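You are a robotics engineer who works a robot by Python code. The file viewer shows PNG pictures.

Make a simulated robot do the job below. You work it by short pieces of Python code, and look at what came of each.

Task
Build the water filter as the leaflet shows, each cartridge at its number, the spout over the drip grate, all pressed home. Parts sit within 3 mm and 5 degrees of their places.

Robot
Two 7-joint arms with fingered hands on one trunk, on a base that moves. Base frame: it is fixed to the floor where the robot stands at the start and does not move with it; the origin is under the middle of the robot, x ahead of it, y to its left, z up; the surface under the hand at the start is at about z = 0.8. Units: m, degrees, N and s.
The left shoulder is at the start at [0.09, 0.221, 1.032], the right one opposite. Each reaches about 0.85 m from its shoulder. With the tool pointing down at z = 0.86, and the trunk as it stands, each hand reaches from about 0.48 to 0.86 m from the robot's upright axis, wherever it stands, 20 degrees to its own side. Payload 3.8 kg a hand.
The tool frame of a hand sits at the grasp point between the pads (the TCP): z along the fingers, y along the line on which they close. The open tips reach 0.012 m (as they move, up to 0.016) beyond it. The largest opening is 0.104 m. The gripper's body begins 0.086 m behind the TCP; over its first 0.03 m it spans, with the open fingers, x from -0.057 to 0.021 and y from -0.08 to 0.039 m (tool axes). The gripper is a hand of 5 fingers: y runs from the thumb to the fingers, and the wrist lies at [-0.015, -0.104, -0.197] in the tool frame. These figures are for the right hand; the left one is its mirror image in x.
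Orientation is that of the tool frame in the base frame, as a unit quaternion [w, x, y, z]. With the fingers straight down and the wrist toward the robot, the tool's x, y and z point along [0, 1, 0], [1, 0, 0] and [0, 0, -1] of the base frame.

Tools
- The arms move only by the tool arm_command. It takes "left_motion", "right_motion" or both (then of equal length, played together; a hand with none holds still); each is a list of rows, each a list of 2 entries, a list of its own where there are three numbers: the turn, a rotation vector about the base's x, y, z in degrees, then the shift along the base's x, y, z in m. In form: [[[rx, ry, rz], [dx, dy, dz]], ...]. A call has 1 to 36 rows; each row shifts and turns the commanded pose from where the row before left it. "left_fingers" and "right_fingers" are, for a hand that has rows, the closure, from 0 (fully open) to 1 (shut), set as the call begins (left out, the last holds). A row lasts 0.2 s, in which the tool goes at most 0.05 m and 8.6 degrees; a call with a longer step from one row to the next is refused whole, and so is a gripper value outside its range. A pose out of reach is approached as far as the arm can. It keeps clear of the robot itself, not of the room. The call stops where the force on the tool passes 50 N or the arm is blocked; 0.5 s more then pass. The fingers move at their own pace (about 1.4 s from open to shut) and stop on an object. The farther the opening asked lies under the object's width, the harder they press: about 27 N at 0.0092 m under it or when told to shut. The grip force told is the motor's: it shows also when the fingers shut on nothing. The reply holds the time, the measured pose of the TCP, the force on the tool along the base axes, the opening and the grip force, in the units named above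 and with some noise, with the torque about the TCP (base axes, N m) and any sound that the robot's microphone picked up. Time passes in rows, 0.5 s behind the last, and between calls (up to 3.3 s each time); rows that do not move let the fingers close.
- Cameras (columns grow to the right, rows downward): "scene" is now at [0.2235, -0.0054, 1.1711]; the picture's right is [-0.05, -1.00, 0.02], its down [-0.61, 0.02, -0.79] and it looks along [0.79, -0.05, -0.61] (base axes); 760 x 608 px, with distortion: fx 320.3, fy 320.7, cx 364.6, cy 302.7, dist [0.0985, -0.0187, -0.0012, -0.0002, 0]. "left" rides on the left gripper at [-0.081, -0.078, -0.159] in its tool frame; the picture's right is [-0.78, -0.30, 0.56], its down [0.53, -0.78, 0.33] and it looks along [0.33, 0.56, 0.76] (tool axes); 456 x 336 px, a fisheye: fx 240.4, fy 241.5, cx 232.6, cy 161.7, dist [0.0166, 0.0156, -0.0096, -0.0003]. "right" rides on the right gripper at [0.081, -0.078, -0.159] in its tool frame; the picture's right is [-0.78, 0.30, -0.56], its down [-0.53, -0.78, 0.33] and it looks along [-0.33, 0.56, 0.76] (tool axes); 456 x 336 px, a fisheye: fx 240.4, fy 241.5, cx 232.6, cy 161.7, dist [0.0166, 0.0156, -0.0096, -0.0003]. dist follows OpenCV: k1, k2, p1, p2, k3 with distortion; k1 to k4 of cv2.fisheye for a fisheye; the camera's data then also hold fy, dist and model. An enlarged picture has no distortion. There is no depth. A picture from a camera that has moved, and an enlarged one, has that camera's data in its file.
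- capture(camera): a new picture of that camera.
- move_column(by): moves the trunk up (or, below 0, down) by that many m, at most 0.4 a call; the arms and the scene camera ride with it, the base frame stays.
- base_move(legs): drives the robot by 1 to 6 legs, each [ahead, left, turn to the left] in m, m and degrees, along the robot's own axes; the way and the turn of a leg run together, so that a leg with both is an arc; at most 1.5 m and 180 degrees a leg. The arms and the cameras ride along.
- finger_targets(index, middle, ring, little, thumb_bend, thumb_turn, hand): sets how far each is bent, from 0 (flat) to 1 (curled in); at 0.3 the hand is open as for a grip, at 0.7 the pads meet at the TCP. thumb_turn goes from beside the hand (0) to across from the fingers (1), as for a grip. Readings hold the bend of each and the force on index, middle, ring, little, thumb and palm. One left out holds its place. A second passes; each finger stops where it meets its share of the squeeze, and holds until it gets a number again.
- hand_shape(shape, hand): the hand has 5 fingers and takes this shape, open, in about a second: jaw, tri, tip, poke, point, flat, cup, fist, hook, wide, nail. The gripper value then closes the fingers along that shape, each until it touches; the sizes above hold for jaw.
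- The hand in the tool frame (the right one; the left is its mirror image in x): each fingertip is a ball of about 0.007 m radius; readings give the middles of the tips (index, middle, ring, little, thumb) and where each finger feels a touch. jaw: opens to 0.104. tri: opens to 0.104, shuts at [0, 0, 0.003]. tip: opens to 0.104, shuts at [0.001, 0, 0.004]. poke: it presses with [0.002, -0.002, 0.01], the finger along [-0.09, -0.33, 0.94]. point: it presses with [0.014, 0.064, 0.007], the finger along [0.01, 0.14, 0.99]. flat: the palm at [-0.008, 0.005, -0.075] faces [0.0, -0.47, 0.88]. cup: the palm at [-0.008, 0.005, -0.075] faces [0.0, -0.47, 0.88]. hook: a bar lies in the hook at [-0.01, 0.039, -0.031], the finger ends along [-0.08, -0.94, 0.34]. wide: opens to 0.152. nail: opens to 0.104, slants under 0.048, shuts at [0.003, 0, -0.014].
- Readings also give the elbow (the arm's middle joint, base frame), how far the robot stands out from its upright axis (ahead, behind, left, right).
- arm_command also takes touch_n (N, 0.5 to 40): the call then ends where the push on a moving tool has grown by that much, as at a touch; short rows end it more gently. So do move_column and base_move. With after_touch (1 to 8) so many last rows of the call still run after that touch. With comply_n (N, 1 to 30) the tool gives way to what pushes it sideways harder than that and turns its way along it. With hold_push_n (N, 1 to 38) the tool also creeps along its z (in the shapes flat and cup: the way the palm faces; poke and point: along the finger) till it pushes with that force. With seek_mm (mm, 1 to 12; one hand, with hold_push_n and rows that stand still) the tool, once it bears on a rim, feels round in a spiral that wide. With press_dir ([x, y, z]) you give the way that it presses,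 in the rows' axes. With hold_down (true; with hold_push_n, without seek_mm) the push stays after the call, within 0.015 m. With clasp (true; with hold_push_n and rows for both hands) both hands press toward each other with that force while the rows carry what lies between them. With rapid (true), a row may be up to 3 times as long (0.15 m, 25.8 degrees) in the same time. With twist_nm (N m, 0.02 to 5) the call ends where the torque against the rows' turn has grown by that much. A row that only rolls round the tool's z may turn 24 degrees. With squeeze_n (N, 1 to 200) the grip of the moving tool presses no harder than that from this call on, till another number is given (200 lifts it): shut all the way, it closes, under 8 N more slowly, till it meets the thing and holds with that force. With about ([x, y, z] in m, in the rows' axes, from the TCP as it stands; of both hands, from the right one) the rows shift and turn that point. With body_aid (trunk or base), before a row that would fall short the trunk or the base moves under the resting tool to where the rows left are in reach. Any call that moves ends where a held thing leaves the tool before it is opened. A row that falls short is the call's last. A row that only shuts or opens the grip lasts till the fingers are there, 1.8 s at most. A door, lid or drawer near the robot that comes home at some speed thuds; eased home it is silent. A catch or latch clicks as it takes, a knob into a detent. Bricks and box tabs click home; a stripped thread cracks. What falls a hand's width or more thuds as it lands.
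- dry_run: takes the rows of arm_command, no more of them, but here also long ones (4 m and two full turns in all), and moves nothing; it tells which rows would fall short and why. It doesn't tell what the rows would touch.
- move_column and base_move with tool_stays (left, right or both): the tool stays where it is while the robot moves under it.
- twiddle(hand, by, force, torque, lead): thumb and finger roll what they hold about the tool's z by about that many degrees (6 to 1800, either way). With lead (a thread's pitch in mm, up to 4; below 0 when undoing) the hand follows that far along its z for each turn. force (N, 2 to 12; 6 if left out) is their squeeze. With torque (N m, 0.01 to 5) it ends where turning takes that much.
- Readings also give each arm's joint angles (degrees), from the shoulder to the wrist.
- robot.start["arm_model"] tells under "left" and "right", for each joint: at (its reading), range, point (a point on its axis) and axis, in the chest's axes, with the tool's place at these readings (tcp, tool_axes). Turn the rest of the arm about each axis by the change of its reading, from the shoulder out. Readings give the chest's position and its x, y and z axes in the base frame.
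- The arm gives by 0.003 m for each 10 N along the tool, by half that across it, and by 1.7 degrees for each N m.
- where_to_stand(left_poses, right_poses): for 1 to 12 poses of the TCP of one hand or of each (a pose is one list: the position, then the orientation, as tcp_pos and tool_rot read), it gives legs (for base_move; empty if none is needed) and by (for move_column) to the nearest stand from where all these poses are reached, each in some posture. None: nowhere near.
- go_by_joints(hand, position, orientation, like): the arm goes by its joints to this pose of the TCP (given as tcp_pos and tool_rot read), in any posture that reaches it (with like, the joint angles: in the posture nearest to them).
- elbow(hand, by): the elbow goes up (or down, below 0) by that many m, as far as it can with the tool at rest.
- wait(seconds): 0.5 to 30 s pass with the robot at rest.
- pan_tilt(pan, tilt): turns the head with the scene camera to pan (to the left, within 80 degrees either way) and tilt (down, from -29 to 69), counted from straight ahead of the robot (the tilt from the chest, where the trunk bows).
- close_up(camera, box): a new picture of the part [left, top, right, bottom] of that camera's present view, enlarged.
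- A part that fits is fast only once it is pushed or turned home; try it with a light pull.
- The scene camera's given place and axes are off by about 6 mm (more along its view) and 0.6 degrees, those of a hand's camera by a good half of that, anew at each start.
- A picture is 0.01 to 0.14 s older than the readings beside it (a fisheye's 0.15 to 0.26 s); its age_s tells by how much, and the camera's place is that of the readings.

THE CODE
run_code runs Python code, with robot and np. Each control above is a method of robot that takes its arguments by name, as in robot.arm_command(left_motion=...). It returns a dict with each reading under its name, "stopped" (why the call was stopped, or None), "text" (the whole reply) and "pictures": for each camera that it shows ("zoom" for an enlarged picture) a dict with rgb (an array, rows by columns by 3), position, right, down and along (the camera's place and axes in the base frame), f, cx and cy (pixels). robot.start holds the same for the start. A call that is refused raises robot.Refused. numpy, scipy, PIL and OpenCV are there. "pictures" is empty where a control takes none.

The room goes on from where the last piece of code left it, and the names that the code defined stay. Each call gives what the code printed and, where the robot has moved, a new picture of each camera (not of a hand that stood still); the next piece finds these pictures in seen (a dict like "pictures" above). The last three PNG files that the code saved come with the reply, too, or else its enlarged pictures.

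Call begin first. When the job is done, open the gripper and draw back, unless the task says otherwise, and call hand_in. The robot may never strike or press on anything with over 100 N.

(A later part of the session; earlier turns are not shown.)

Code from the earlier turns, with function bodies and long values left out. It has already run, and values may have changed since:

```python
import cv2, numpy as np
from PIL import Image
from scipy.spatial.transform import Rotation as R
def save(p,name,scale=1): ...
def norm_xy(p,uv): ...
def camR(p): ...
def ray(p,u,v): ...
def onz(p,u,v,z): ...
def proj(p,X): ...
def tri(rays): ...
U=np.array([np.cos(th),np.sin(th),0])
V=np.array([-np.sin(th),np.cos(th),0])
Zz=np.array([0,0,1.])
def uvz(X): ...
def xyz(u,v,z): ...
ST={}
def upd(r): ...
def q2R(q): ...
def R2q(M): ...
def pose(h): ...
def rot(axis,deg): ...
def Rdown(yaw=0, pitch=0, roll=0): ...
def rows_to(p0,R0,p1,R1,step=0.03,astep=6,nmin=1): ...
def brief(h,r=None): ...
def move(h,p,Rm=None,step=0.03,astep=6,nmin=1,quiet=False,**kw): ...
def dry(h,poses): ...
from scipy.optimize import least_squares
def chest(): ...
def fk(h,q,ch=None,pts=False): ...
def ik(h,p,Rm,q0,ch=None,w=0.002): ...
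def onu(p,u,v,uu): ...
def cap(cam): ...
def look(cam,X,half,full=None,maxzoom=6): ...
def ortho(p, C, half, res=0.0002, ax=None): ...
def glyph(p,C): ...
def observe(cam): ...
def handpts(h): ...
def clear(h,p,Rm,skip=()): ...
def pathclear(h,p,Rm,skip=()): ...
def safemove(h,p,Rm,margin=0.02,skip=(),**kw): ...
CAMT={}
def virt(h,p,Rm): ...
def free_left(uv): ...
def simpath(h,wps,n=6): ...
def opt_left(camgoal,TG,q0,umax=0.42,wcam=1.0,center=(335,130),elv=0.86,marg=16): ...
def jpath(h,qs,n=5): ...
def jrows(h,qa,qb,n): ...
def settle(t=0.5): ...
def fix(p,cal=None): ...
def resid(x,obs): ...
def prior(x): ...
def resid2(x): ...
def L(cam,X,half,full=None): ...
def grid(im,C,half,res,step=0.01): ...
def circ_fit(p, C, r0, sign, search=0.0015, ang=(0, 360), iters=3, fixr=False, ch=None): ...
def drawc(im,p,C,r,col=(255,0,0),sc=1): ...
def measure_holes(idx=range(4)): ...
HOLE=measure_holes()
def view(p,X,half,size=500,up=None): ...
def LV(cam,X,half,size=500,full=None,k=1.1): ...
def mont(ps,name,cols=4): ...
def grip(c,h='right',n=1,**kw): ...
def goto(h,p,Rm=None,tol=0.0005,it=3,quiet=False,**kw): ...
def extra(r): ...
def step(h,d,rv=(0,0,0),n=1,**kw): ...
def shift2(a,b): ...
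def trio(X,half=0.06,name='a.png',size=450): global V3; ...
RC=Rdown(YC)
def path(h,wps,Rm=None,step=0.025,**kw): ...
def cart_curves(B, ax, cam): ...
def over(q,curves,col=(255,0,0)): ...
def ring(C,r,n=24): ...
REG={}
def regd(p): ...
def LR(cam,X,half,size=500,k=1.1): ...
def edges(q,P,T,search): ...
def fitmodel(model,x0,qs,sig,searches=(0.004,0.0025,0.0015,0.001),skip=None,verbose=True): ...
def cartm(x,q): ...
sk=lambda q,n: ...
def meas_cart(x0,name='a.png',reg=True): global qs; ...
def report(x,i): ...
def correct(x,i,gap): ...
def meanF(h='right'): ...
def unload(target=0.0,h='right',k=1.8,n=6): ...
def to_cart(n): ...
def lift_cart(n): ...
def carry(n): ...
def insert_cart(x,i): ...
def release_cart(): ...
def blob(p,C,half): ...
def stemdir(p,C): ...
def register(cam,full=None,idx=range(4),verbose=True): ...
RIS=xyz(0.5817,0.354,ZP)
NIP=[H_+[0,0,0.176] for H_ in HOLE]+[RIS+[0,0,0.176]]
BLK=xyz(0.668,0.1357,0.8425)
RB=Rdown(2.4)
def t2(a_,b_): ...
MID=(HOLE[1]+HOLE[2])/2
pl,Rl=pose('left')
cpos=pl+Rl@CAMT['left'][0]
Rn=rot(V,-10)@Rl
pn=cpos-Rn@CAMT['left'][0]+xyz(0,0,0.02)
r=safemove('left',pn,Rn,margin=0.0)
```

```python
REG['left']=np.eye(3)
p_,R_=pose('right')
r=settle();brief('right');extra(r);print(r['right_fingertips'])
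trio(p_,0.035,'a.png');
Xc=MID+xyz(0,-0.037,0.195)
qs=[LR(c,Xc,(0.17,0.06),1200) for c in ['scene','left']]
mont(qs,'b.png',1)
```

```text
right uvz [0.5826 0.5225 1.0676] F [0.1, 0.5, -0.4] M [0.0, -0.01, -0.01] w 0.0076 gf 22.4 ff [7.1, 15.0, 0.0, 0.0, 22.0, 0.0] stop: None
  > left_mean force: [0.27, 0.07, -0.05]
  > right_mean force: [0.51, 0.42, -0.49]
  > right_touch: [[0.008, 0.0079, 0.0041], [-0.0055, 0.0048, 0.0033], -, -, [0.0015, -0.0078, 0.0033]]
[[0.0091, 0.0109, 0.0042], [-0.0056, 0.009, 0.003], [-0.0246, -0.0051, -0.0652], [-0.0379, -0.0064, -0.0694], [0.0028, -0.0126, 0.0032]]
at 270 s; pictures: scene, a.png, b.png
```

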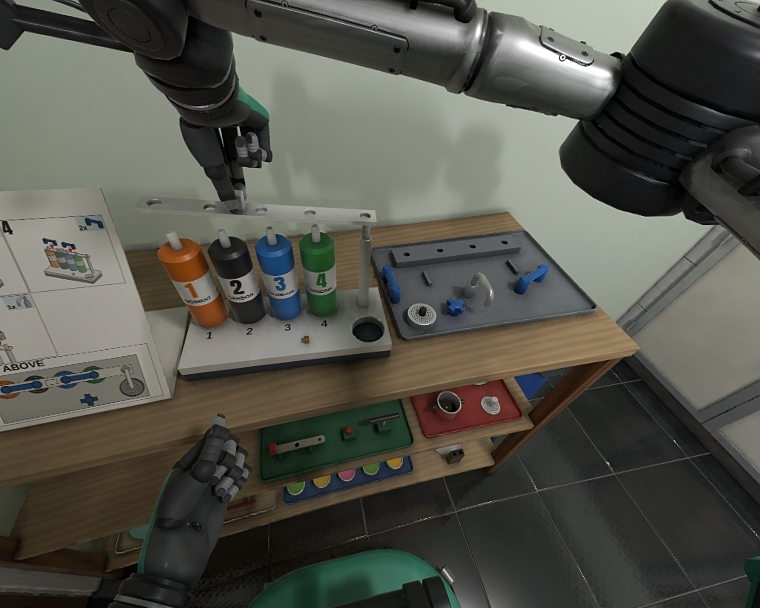

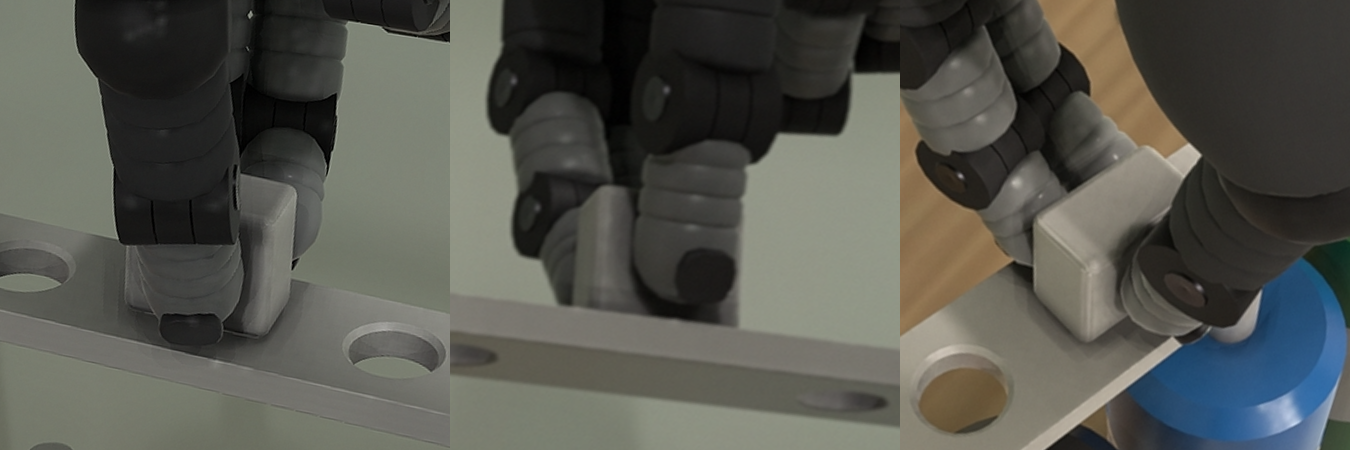

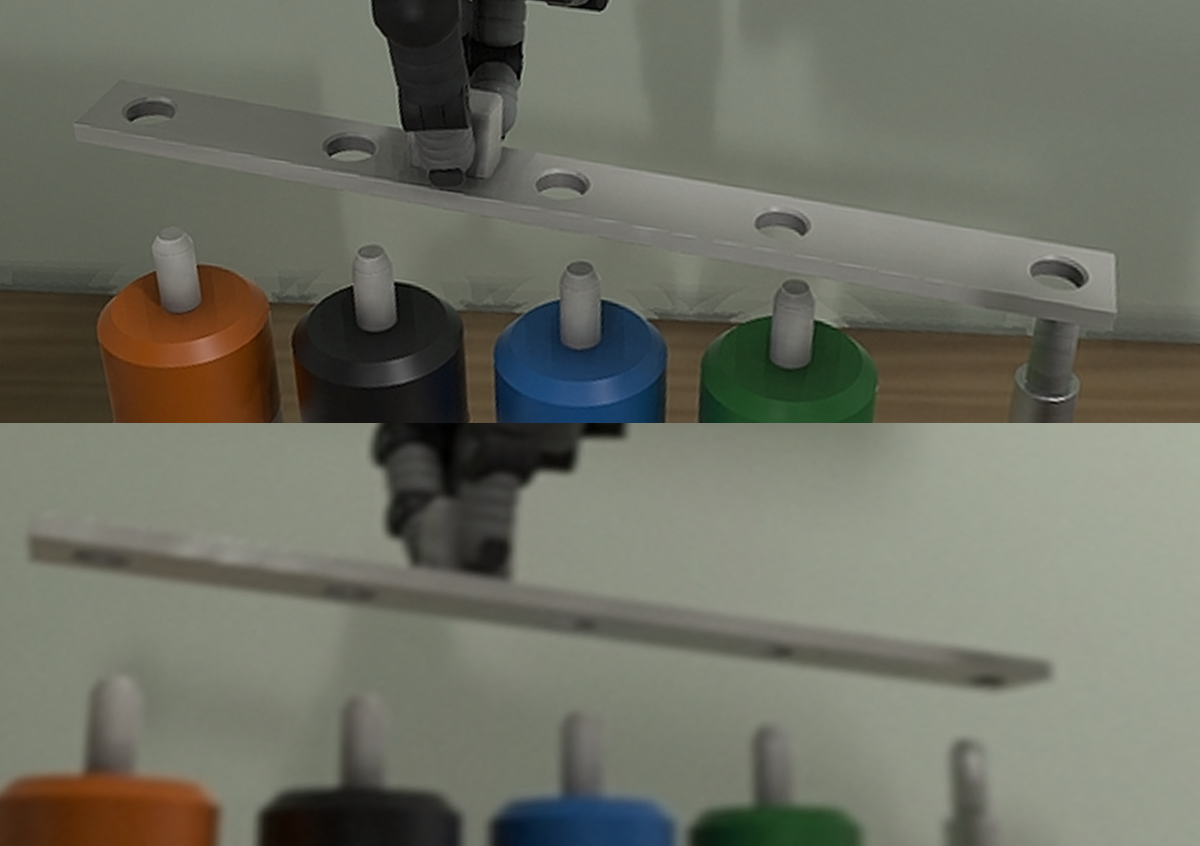

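```python
NIPB=[H_+[0,0,0.1505] for H_ in HOLE]+[RIS+[0,0,0.1505]]
def static_curves(q,idx=range(5),nip=True):
    out=[]
    for i in idx:
        B=(HOLE+[RIS])[i];w=q['position']-B;w[2]=0;D=np.linalg.norm(w);w/=D;s_=np.cross(Zz,w)
        def lines(r,z0,z1,n,name):
            ph=np.arccos(r/D)
            for sg in(1,-1):
                e=w*np.cos(ph)+sg*s_*np.sin(ph);z=np.linspace(z0,z1,n);out.append((B+r*e+z[:,None]*Zz,np.tile(Zz,(n,1)),name))
        def arc(r,z,a0,a1,n,name):
            A=np.radians(np.linspace(a0,a1,n));out.append((B+z*Zz+r*(np.cos(A)[:,None]*w+np.sin(A)[:,None]*s_),-np.sin(A)[:,None]*w+np.cos(A)[:,None]*s_,name))
        if nip and i<4: lines(0.006,0.158,0.169,4,'nip')
        if i<4:
            arc(0.0262,0.1106-0.0007+LZ,-50,50,8,'l1')
            if i in(0,3) and q['cam']!='right': lines(0.0259,0.115,0.14,5,'body')
        else: lines(0.009,0.11,0.145,6,'ris')
    return out
LZ=0.0007
def regcam(cam,idx=range(5),nip=True,verbose=True):
    full=cap(cam);ps=[]
    for i in idx:
        X=(HOLE+[RIS])[i]+[0,0,0.14];p=L(cam,X,0.045,full)
        if p: ps.append((i,view(p,X,0.042,280)))
    def adj(q,x):
        Rr=R.from_rotvec(x[3:]).as_matrix();return dict(q,position=q['position']+x[:3],right=Rr@q['right'],down=Rr@q['down'],along=Rr@q['along'])
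    x=np.zeros(6);sig=np.r_[[0.002]*3,[0.006]*3]
    PT=[[np.vstack([c[k] for c in static_curves(q,[i],nip)]) for k in(0,1)] for i,q in ps]
    for se in(0.004,0.0025,0.0012):
        M=[edges(adj(q,x),P,T,se) for (i,q),(P,T) in zip(ps,PT)]
        f=lambda x:np.concatenate([(((proj(adj(q,x),P)-m[0])*m[1]).sum(1)*m[3]*1000)[m[2]] for (i,q),(P,T),m in zip(ps,PT,M)]+[x/sig*0.5])
        so=least_squares(f,x,loss='cauchy',f_scale=max(0.3,se*200),x_scale=sig);x=so.x
    REG6[cam]=x
    if verbose: print(cam,'reg',(x*1000).round(1),'n',len(so.fun)-6,'med',np.median(np.abs(so.fun[:-6])).round(2))
    return [over(adj(q,x),static_curves(q,[i],nip)) for i,q in ps]
REG6={}
def regd(p):
    x=REG6.get(p['cam'],np.zeros(6));Rr=R.from_rotvec(x[3:]).as_matrix()
    return dict(p,position=p['position']+x[:3],right=Rr@p['right'],down=Rr@p['down'],along=Rr@p['along'])
a_=regcam('scene');b_=regcam('left');REG6['scene']=np.zeros(6)
mont(a_+b_,'a.png',5)
```

```text
scene reg [-0.4  3.1  0.8 -4.7 -0.4 -3.2] n 95 med 0.12
left reg [-0.2  0.9  2.1 -2.3 -1.5 -0.2] n 96 med 0.11
at 270 s; pictures: a.png
```

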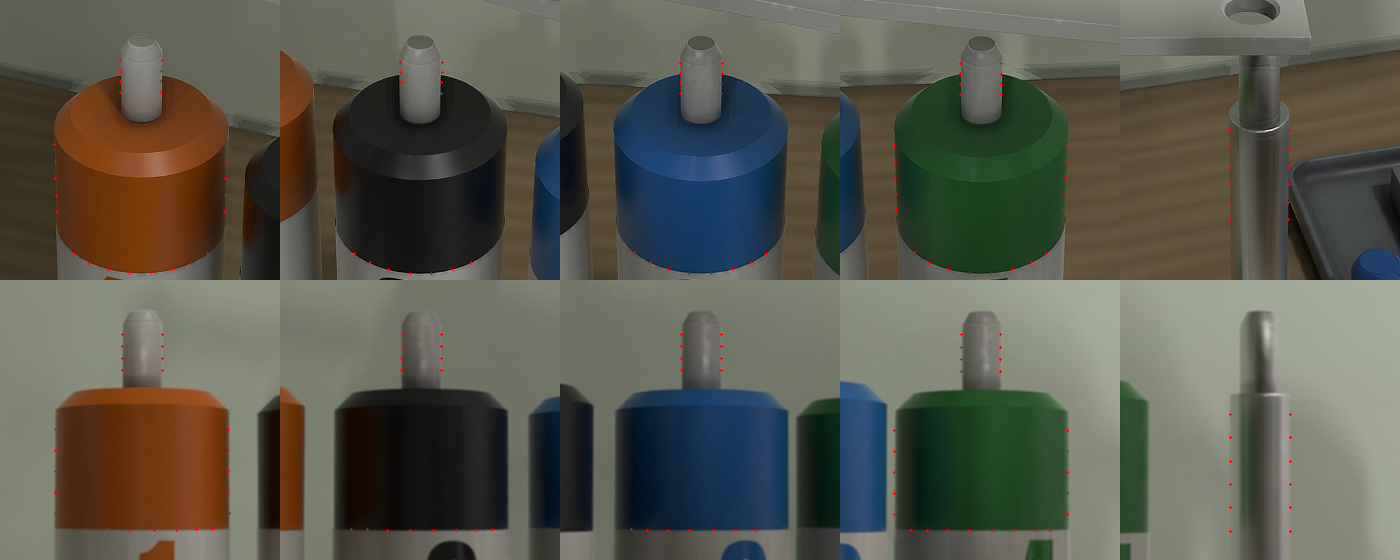

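```python
BS=np.array([0.093,0.031,-0.031,-0.093,-0.167])
def barframe(x):
    M=rot(Zz,np.degrees(x[3]))@np.c_[U,V,Zz]@R.from_rotvec([x[4],0,0]).as_matrix()@R.from_rotvec([0,x[5],0]).as_matrix()
    return xyz(*x[:3]),M   # columns: back, left, up
def barm(x,q):
    O,M=barframe(x);e2,e1,e3=M.T;out=[];above=(q['position']-O)@e3>0
    def line(a,b,n,name):
        t=np.linspace(0,1,n)[:,None];A=O+M@np.array(a);B=O+M@np.array(b);out.append((A+(B-A)*t,np.tile((B-A)/np.linalg.norm(B-A),(n,1)),name))
    s0,s1=q.get('srange',(-0.18,0.106));n=max(3,int((s1-s0)/0.006))
    if s1>s0:
        if above:
            line((0.014,s0,0),(0.014,s1,0),n,'back');line((-0.014,s0,-0.006),(-0.014,s1,-0.006),n,'fb')
        else:
            line((-0.014,s0,0),(-0.014,s1,0),n,'ft');line((0.014,s0,-0.006),(0.014,s1,-0.006),n,'bb');line((-0.014,s0,-0.006),(-0.014,s1,-0.006),n,'fb')
    for k in q.get('holes',range(5)):
        C=O+e1*BS[k];w=q['position']-C;w-=(w@e3)*e3;w/=np.linalg.norm(w);s_=np.cross(e3,w)
        def arc(r,z,a0,a1,n,name):
            A=np.radians(np.linspace(a0,a1,n));out.append((C+z*e3+r*(np.cos(A)[:,None]*w+np.sin(A)[:,None]*s_),-np.sin(A)[:,None]*w+np.cos(A)[:,None]*s_,name))
        if above:
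            arc(BH['ro'],0,-60,60,7,'near');arc(BH['ri'],-BH['c'],100,260,9,'far')
            if q.get('thru',True): arc(BH['ri'],-0.006,140,220,5,'thru')
    if not above:
        if s1>0.1: line((-0.014,0.109,-0.005),(-0.014,0.109,-0.001),3,'end')
        if s0<-0.17: line((-0.014,-0.183,-0.005),(-0.014,-0.183,-0.001),3,'end')
    return out
BH=dict(ro=0.0077,ri=0.0066,c=0.0011)
qs=[LR(c,Xc,(0.17,0.06),1200) for c in ['scene','left']]
s_old=[(150,110),(350,147),(563,184),(782,223),(1059,272)];l_old=[(100,557-423),(348,593-423),(580,626-423),(778,652-423),(988,681-423)]
lq=view(L('left',Xc,0.187),Xc,(0.17,0.06),1200)
def f(x):
    O,M=barframe(x);P=O+BS[:,None]*M[:,1]
    return np.r_[(proj(qs[0],P)-s_old).ravel(),(proj(lq,P-0.006*M[:,2])-l_old).ravel(),x[5]*100]
so=least_squares(f,np.r_[uvz(MID)+[0,0,0.208],0,0,0],x_scale=0.001);xb=so.x;print(xb[:3],np.degrees(xb[3:]),so.fun.round(1))
def bar_views(x,right=True,thru=True):
    O,M=barframe(x);out=[]
    for c,sc,hw,sr,hs in [('scene',0.064,0.055,(0.022,0.106),[0,1]),('scene',-0.062,0.055,(-0.11,-0.022),[2,3]),('scene',-0.145,0.05,(-0.18,-0.11),[4]),
                          ('left',0.062,0.055,(0.02,0.106),[]),('left',-0.062,0.055,(-0.11,-0.02),[]),('left',-0.145,0.05,(-0.18,-0.11),[])]+([('right',0.066,0.055,(0.03,0.106),[0,1])] if right else []):
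        X=O+sc*M[:,1];p=L(c,X,hw*0.9)
        if p is None: continue
        q=view(regd(p),X,(hw,hw*0.6),450);q.update(srange=sr,holes=hs,thru=thru);out.append(q)
    return out
def meas_bar(x0,thru=True):
    global bq
    bq=bar_views(x0,False,thru)
    x=fitmodel(barm,x0,bq,[.004,.004,.004,.03,.03,.03],searches=(0.002,0.0013,0.0009,0.0007),verbose=True)
    mont([over(q,barm(x,q)) for q in bq],'a.png',3);rep_bar(x);return x
def rep_bar(x):
    O,M=barframe(x);P=O+BS[:,None]*M[:,1]-0.006*M[:,2];print('angles yaw,roll,pitch',np.degrees(x[3:]).round(2))
    D=np.array([uvz(p-n) for p,n in zip(P,NIP)]);print((D*1000).round(1).T);return D
xb=meas_bar(xb)
```

```text
[0.5849 0.525  1.0498] [-6.1956  3.3701  0.6114] [ 5.2  3.8  5.   2.9  1.   3.5  0.8  4.  -1.1  4.6  4.1 -1.   2.6 -3.  -8.7 -5.5 -7.8 -4.  -4.9 -3.6  1.1]
Traceback (most recent call last):
  File "code77", line 51, in <module>
    xb=meas_bar(xb)
  File "code77", line 46, in meas_bar
    x=fitmodel(barm,x0,bq,[.004,.004,.004,.03,.03,.03],searches=(0.002,0.0013,0.0009,0.0007),verbose=True)
  File "code50", line 49, in fitmodel
    so=least_squares(f,x,loss='cauchy',f_scale=max(0.25,se*200),x_scale=sig);x=so.x
  File "code50", line 47, in f
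    o=[(((proj(q,allc(x,q)[0])-m[0])*m[1]).sum(1)*m[3]*1000)[m[2]] for q,m in zip(qs,M)]
          ~~~~~~~~~~~~~~~~~~~~^~~~~
ValueError: operands could not be broadcast together with shapes (28,2) (45,2)
at 270 s; pictures: 887_zoom.png, 889_zoom.png, 891_zoom.png
```

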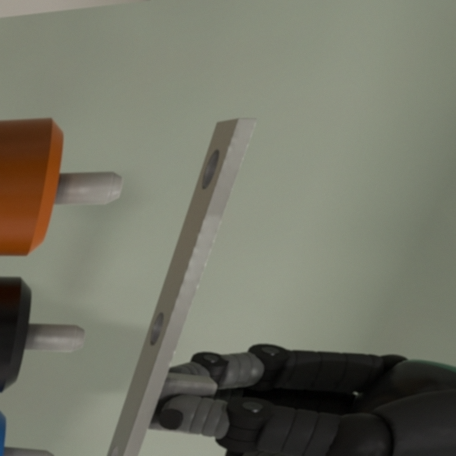

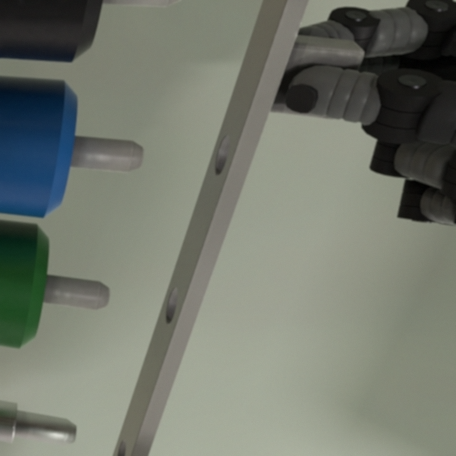

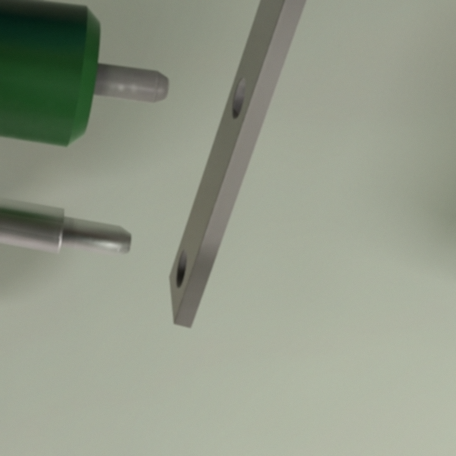

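```python
import inspect
def barm(x,q):
    O,M=barframe(x);e2,e1,e3=M.T;out=[];above=q['cam']!='left'
    def line(a,b,n,name):
        t=np.linspace(0,1,n)[:,None];A=O+M@np.array(a);B=O+M@np.array(b);out.append((A+(B-A)*t,np.tile((B-A)/np.linalg.norm(B-A),(n,1)),name))
    s0,s1=q.get('srange',(-0.18,0.106));n=max(3,int((s1-s0)/0.006))
    if above:
        line((0.014,s0,0),(0.014,s1,0),n,'back');line((-0.014,s0,-0.006),(-0.014,s1,-0.006),n,'fb')
    else:
        line((-0.014,s0,0),(-0.014,s1,0),n,'ft');line((0.014,s0,-0.006),(0.014,s1,-0.006),n,'bb')
    for k in q.get('holes',range(5)):
        C=O+e1*BS[k];w=q['position']-C;w-=(w@e3)*e3;w/=np.linalg.norm(w);s_=np.cross(e3,w)
        def arc(r,z,a0,a1,n,name):
            A=np.radians(np.linspace(a0,a1,n));out.append((C+z*e3+r*(np.cos(A)[:,None]*w+np.sin(A)[:,None]*s_),-np.sin(A)[:,None]*w+np.cos(A)[:,None]*s_,name))
        if above:
            arc(BH['ri'],-BH['c'],70,290,13,'far')
            if q.get('thru',True): arc(BH['ri'],-0.006,140,220,5,'thru')
    if not above:
        if s1>0.1: line((-0.014,0.109,-0.005),(-0.014,0.109,-0.001),3,'end')
        if s0<-0.17: line((-0.014,-0.183,-0.005),(-0.014,-0.183,-0.001),3,'end')
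    return out
xb=meas_bar(xb)
```

```text
scene {'back': (13, 0.58), 'fb': (13, 0.14), 'far': (26, 0.14), 'thru': (10, 0.06)}
   scene {'back': (14, 0.48), 'fb': (14, 0.17), 'far': (25, 0.09), 'thru': (10, 0.04)}
   scene {'back': (11, 0.46), 'fb': (11, 0.11), 'far': (13, 0.17), 'thru': (5, 0.05)}
   left {'ft': (14, 0.13), 'bb': (14, 0.06)}
   left {'ft': (15, 0.07), 'bb': (15, 0.07)}
   left {'ft': (11, 0.03), 'bb': (11, 0.04), 'end': (2, 0.62)}
angles yaw,roll,pitch [-6.18  3.3  -1.13]
[[  8.3   2.5  -3.3  -9.1 -16.1]
 [  3.7   4.3   4.9   5.4   6.4]
 [ 31.1  27.5  23.9  20.3  16.1]]
at 270 s; pictures: a.png
```

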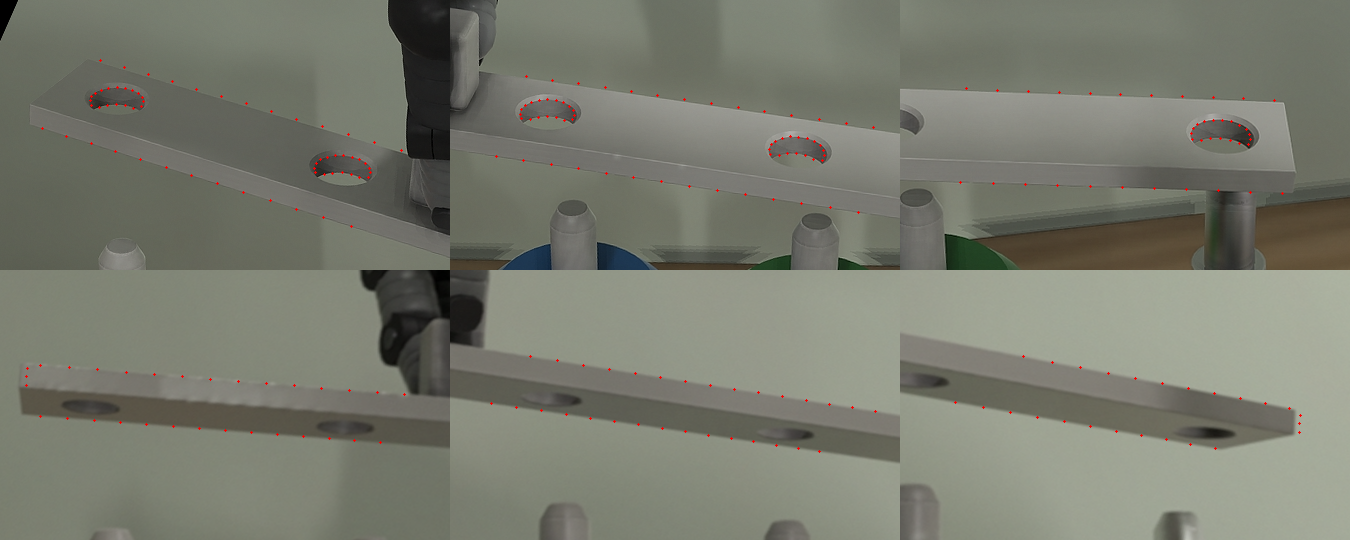

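```python
def corr_bar(x,gap,n=4,gain=1.0):
    O,M=barframe(x)
    xt=np.r_[uvz(MID)+[0,0,0.176+0.006+gap],np.radians(-0.8),0,0];Ot,Mt=barframe(xt)
    rv=np.degrees(R.from_matrix(Mt@M.T).as_rotvec())*gain;d=(Ot-O)*np.array([gain,gain,1])
    print('corr',rv.round(2),(uvz(d)*1000).round(1))
    r=step('right',d,rv,n=n,about=list(map(float,O-pose('right')[0])));brief('right');extra(r)
    return xt
def meas_bar(x0,thru=True,wide=True):
    global bq
    regcam('left',nip=thru)
    bq=bar_views(x0,False,thru)
    x=fitmodel(barm,x0,bq,[.004,.004,.004,.03,.03,.03],searches=((0.004,0.003) if wide else ())+(0.002,0.0013,0.0009,0.0007),verbose=True)
    mont([over(q,barm(x,q)) for q in bq],'a.png',3);rep_bar(x);return x
xt=corr_bar(xb,0.008,n=6);settle()
xb=meas_bar(xt)
```

```text
corr [-2.57  2.36  5.41] [  0.5  -4.2 -17.7]
right uvz [0.5851 0.5186 1.0484] F [0.0, 0.8, 0.0] M [0.03, -0.03, 0.0] w 0.008 gf 15.9 ff [10.0, 15.1, 0.0, 0.0, 12.1, 0.0] stop: None
  > right_touch: [[0.0048, 0.008, 0.0035], [-0.0068, 0.0085, 0.0041], -, -, [-0.0041, -0.006, 0.0028]]
left reg [ 0.3  1.2  1.2 -3.3 -4.  -1.2] n 93 med 0.12
   scene {'back': (5, 0.48), 'fb': (1, 0.45), 'far': (4, 0.2), 'thru': (1, 0.13)}
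   scene {'fb': (6, 0.18), 'far': (7, 0.11), 'thru': (3, 0.04)}
   scene {'fb': (7, 0.27)}
   left {'ft': (14, 0.23), 'bb': (12, 0.32)}
   left {'ft': (15, 0.1), 'bb': (15, 0.07)}
   left {'ft': (11, 0.16), 'bb': (11, 0.23), 'end': (2, 0.3)}
angles yaw,roll,pitch [-5.48 -1.99 -6.5 ]
[[11.6  6.5  1.4 -3.6 -9.7]
 [-3.3 -2.8 -2.4 -2.  -1.2]
 [ 2.   4.2  6.3  8.5 11.1]]
at 272 s; pictures: scene, right, a.png
```

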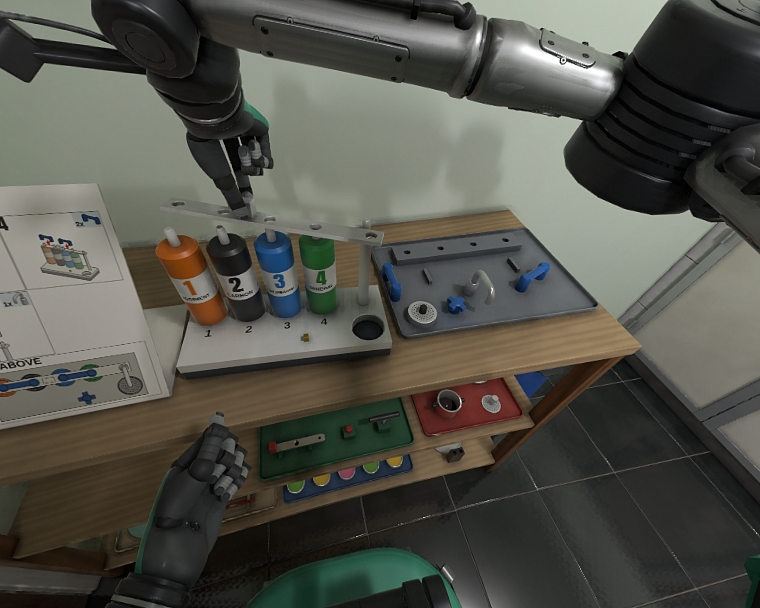

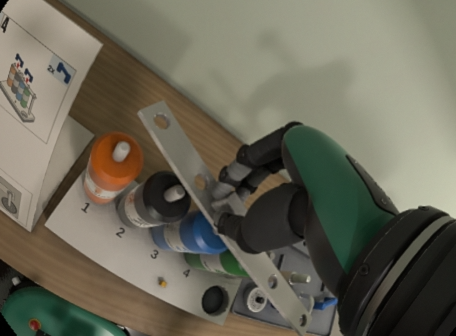

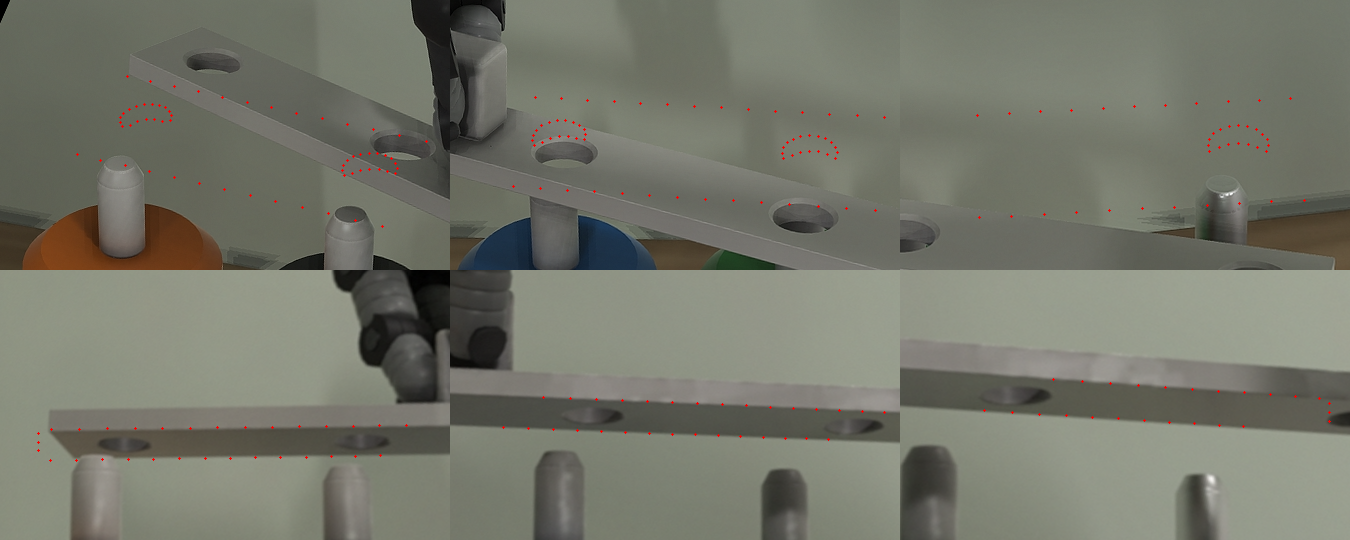

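```python
for k in range(2):
    r=settle();brief('right');extra(r);print(r['right_fingertips'],r['right_bend'])
p_,R_=pose('right')
trio(p_,0.035,'a.png');
```

```text
right uvz [0.5844 0.519  1.0488] F [-0.2, 0.3, -0.1] M [0.02, -0.02, -0.03] w 0.0091 gf 15.5 ff [10.2, 14.2, 0.0, 0.0, 11.3, 0.0] stop: None
  > left_mean force: [0.2, -0.05, 0.15]
  > right_mean force: [0.17, 0.34, -0.43]
  > right_touch: [[0.0057, 0.0079, 0.003], [-0.0075, 0.0074, 0.0033], -, -, [-0.0034, -0.006, 0.0033]]
[[0.009, 0.01, 0.0028], [-0.0094, 0.0107, 0.0042], [-0.025, -0.0038, -0.065], [-0.0367, -0.0046, -0.071], [-0.0007, -0.011, 0.0014]] [0.68, 0.67, 1.0, 1.0, 0.67, 1.0]
right uvz [0.5844 0.519  1.0488] F [-0.2, 0.1, -1.3] M [-0.02, 0.0, -0.02] w 0.0091 gf 15.8 ff [10.0, 14.1, 0.1, 0.0, 10.9, 0.0] stop: None
  > left_mean force: [-0.42, -0.09, 0.15]
  > right_mean force: [-0.33, -0.14, -0.47]
  > right_touch: [[0.0051, 0.0079, 0.0029], [-0.0073, 0.0065, 0.0026], -, -, [-0.0029, -0.0064, 0.0034]]
[[0.009, 0.01, 0.0028], [-0.0094, 0.0107, 0.0042], [-0.025, -0.0038, -0.065], [-0.0367, -0.0046, -0.071], [-0.0001, -0.0106, 0.0012]] [0.68, 0.67, 1.0, 1.0, 0.67, 1.0]
at 273 s; pictures: scene, a.png
```

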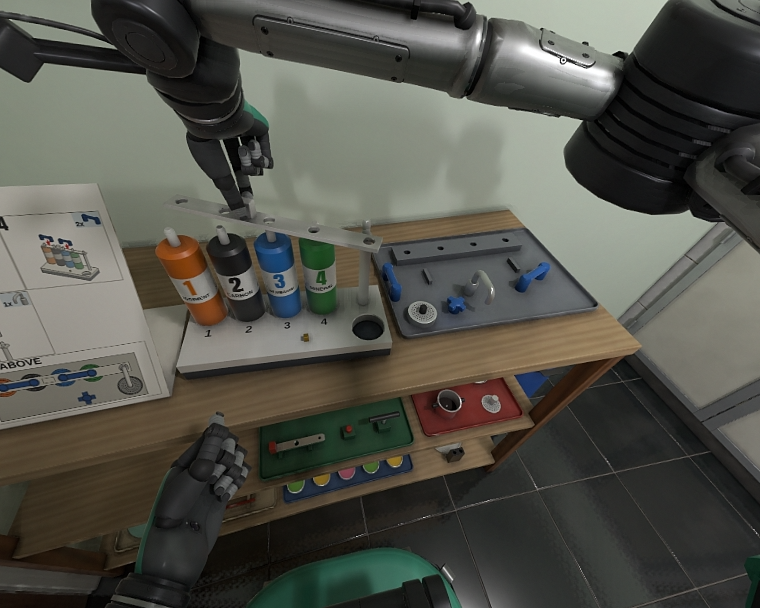

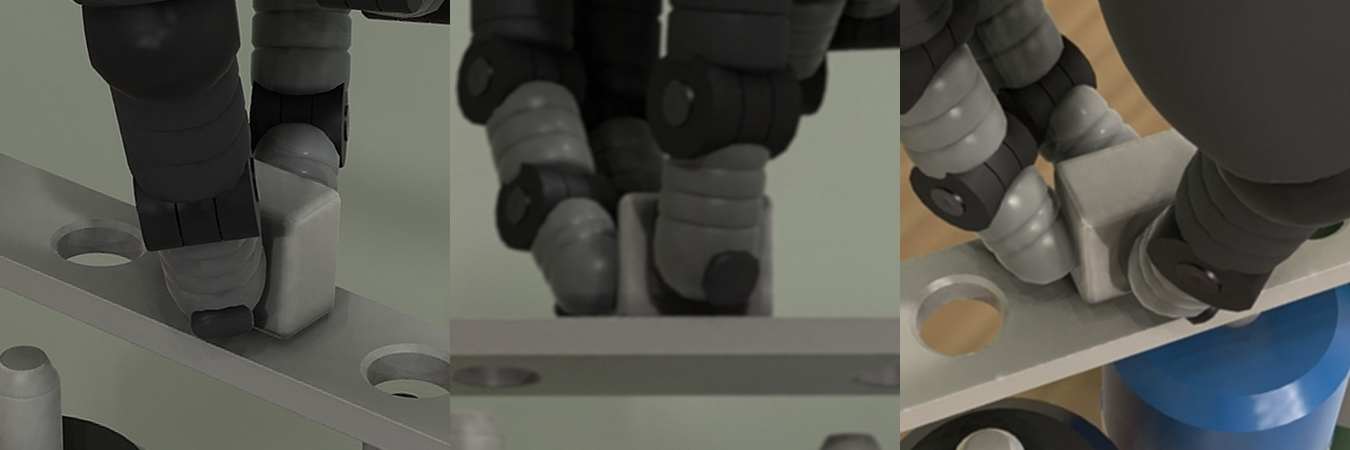

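```python
f1=cap('right');r=settle(1.5);f2=cap('right');brief('right');extra(r)
Xc=MID+xyz(0,-0.037,0.19)
qs=[LR(c,Xc,(0.17,0.07),1200) for c in ['scene','left']]
mont(qs,'b.png',1)
a_=f1['rgb'].copy();a_[...,0]=f2['rgb'][...,0]
Image.fromarray(a_).resize((912,672)).save('a.png')
```

```text
right uvz [0.5844 0.519  1.0488] F [0.1, 0.8, -0.1] M [0.03, -0.04, 0.01] w 0.0091 gf 15.8 ff [10.0, 14.1, 0.0, 0.0, 11.0, 0.0] stop: None
  > left_mean force: [-0.01, -0.02, 0.19]
  > right_mean force: [-0.15, 0.22, -0.42]
  > right_touch: [[0.0049, 0.0072, 0.0032], [-0.008, 0.0067, 0.0033], -, -, [-0.0029, -0.0058, 0.0029]]
at 274 s; pictures: scene, b.png, a.png
```

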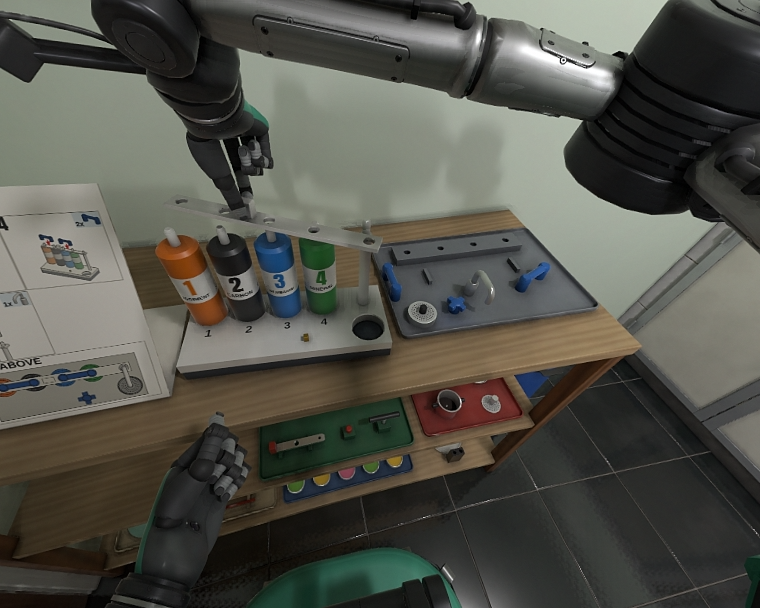

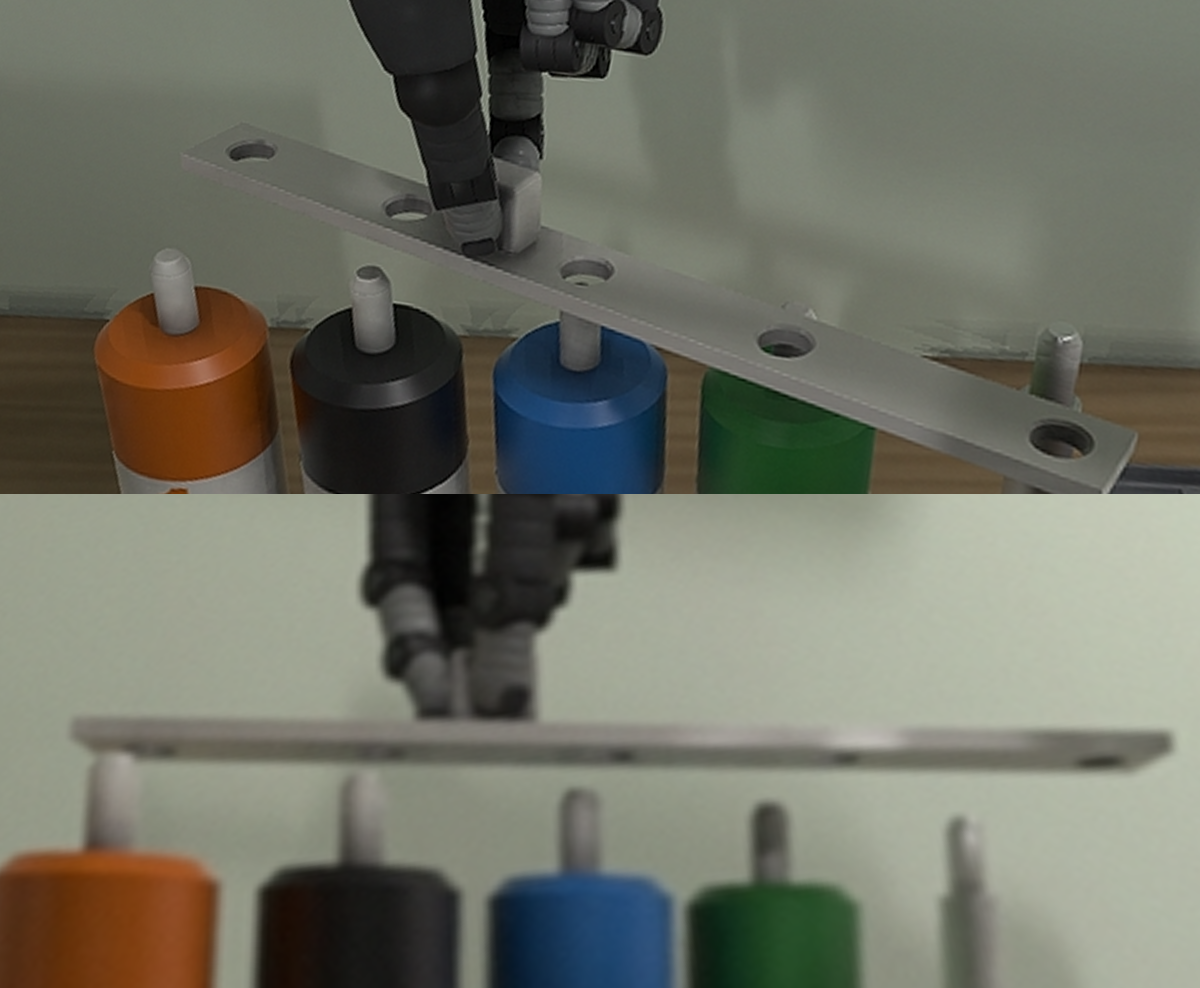

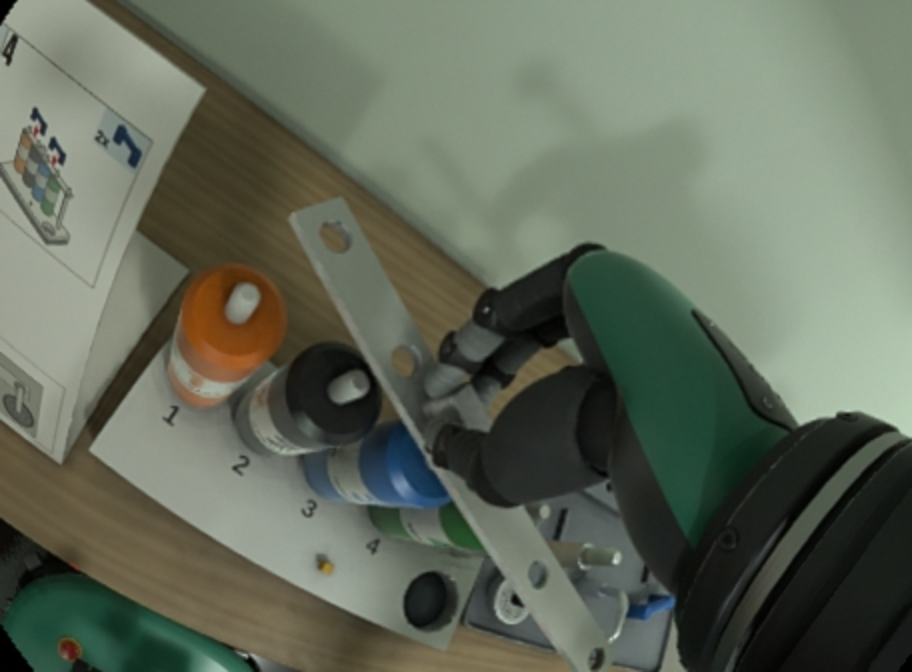

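```python
s_old=[(252,150),(409,207),(587,269),(787,341),(1062,438)];l_old=[(152,751-494),(380,753-494),(612,756-494),(840,759-494),(1100,762-494)]
def clickfit(qs,s_old,l_old,x0):
    def f(x):
        O,M=barframe(x);P=O+BS[:,None]*M[:,1]
        return np.r_[(proj(qs[0],P)-s_old).ravel(),((proj(qs[1],P-0.006*M[:,2])-l_old)*[0.3,1]).ravel(),x[5]*30]
    so=least_squares(f,x0,x_scale=0.001);print(so.x[:3],np.degrees(so.x[3:]),so.fun.round(1));return so.x
xb=clickfit(qs,s_old,l_old,np.r_[uvz(MID)+[0,0,0.19],-0.4,0,0])
xb=meas_bar(xb,wide=False)
```

```text
[0.5853 0.5148 1.0343] [-24.7813   0.378    0.1644] [ 0.2  0.9  0.8 -0.2 -0.4  0.5 -0.6 -0.7 -0.3 -0.1  1.1 -0.8  1.5  0.2 -0.   0.  -1.1 -0.1  0.2  0.3  0.1]
left reg [ 0.3  1.1  2.4 -1.6 -1.1 -1.2] n 96 med 0.11
   scene {'back': (12, 0.52), 'fb': (13, 0.15), 'far': (26, 0.11), 'thru': (10, 0.05)}
   scene {'back': (14, 0.42), 'fb': (14, 0.07), 'far': (24, 0.1), 'thru': (10, 0.04)}
   scene {'back': (11, 0.38), 'fb': (11, 0.05), 'far': (12, 0.07), 'thru': (5, 0.21)}
   left {'ft': (14, 0.1), 'bb': (14, 0.08)}
   left {'ft': (15, 0.09), 'bb': (15, 0.07)}
   left {'ft': (11, 0.08), 'bb': (11, 0.05), 'end': (3, 0.6)}
angles yaw,roll,pitch [-24.97   0.33   2.63]
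[[ 39.5  14.2 -11.1 -36.4 -66.7]
 [-15.   -9.1  -3.2   2.7  10. ]
 [  8.4   8.    7.7   7.3   6.9]]
at 274 s; pictures: a.png
```

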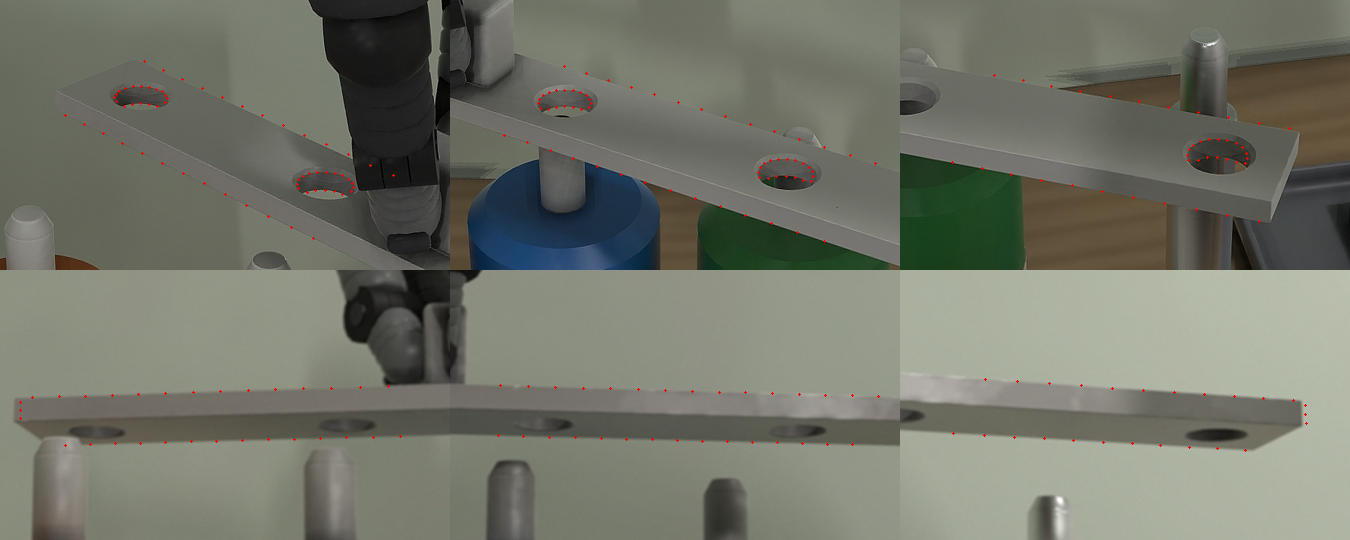

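```python
xx=xb.copy();xx[5]*=0.4
xt=corr_bar(xx,0.008,n=18);settle()
xb=meas_bar(xt)
```

```text
corr [-0.86 -0.7  24.16] [-1.8  6.3  0.1]
right uvz [0.5805 0.5258 1.0473] F [0.1, -0.6, -1.1] M [0.01, -0.03, 0.03] w 0.0089 gf 15.9 ff [5.8, 11.8, 0.0, 0.0, 12.1, 0.0] stop: None
  > right_touch: [[0.0042, 0.007, 0.0043], [-0.0078, 0.0054, 0.0029], -, -, [-0.0025, -0.0064, 0.0035]]
left reg [ 0.   1.2  1.8 -2.4 -2.7 -0.8] n 94 med 0.08
   scene {'back': (12, 0.53), 'fb': (13, 0.03), 'far': (26, 0.12), 'thru': (10, 0.05)}
   scene {'back': (14, 0.46), 'fb': (14, 0.15), 'far': (23, 0.09), 'thru': (10, 0.08)}
   scene {'back': (11, 0.43), 'fb': (11, 0.15), 'far': (12, 0.17), 'thru': (5, 0.05)}
   left {'ft': (14, 0.37), 'bb': (14, 0.06)}
   left {'ft': (15, 0.06), 'bb': (15, 0.09)}
   left {'ft': (11, 0.07), 'bb': (11, 0.08), 'end': (1, 0.61)}
angles yaw,roll,pitch [-2.53 -1.41 -0.02]
[[ 1.9  0.  -1.9 -3.7 -6. ]
 [-0.8 -0.6 -0.4 -0.2  0.3]
 [ 5.2  6.7  8.2  9.8 11.6]]
at 279 s; pictures: scene, right, a.png
```

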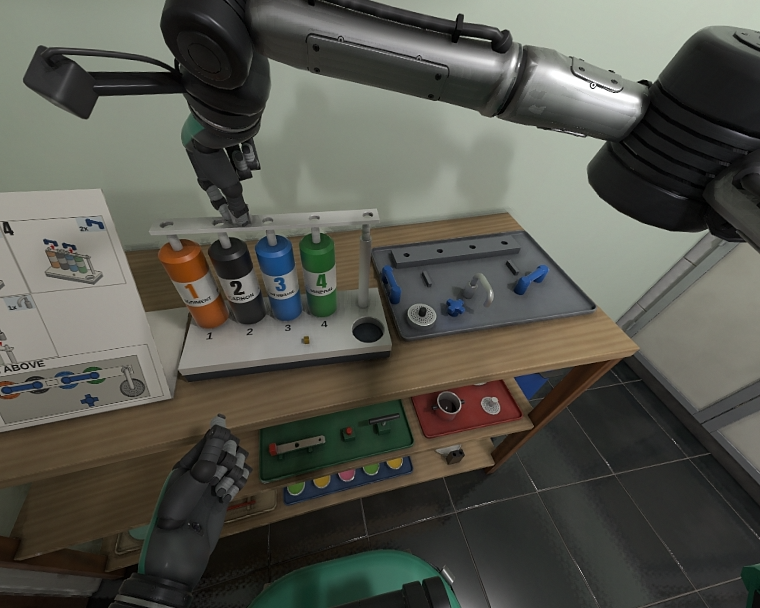

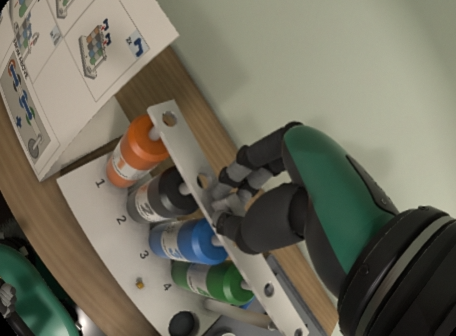

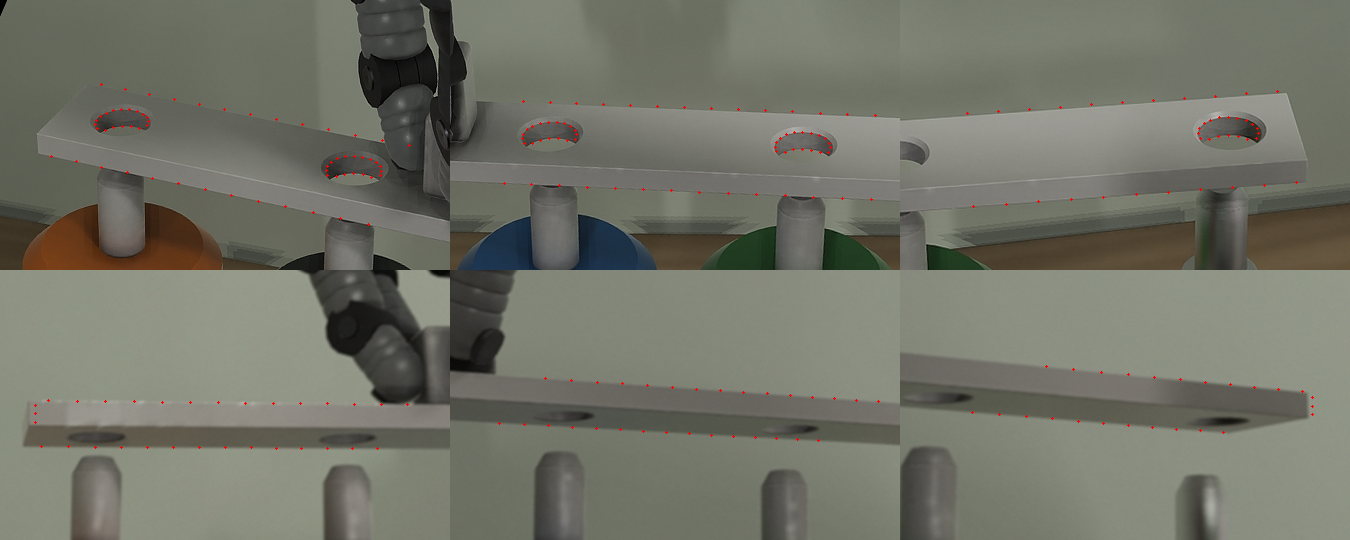

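```python
xt=corr_bar(xb,0.003,n=5)
xb=meas_bar(xt)
```

```text
corr [ 1.32 -0.51  1.73] [ 0.9  0.3 -4.5]
right uvz [0.5817 0.5239 1.0433] F [-0.6, -0.1, -0.9] M [0.0, -0.01, -0.01] w 0.0088 gf 15.9 ff [7.8, 13.2, 0.2, 0.0, 12.0, 0.0] stop: None
  > right_touch: [[0.0043, 0.0069, 0.0026], [-0.0084, 0.0069, 0.0033], -, -, [-0.0036, -0.0074, 0.0032]]
left reg [ 0.1  1.1  2.4 -1.6 -1.3 -1.3] n 96 med 0.11
   scene {'back': (10, 0.63), 'fb': (13, 0.05), 'far': (26, 0.14), 'thru': (10, 0.06)}
   scene {'back': (14, 0.57), 'fb': (14, 0.12), 'far': (26, 0.11), 'thru': (10, 0.05)}
   scene {'back': (11, 0.51), 'fb': (11, 0.07), 'far': (13, 0.16), 'thru': (5, 0.07)}
   left {'ft': (14, 0.1), 'bb': (14, 0.08), 'end': (1, 0.63)}
   left {'ft': (15, 0.06), 'bb': (15, 0.06)}
   left {'ft': (11, 0.07), 'bb': (11, 0.07), 'end': (1, 0.57)}
angles yaw,roll,pitch [ 1.94  1.32 -1.29]
[[-4.9 -1.9  1.1  4.   7.5]
 [-1.6 -1.4 -1.2 -1.1 -0.6]
 [ 5.8  4.3  2.9  1.5 -0.2]]
at 280 s; pictures: scene, right, a.png
```

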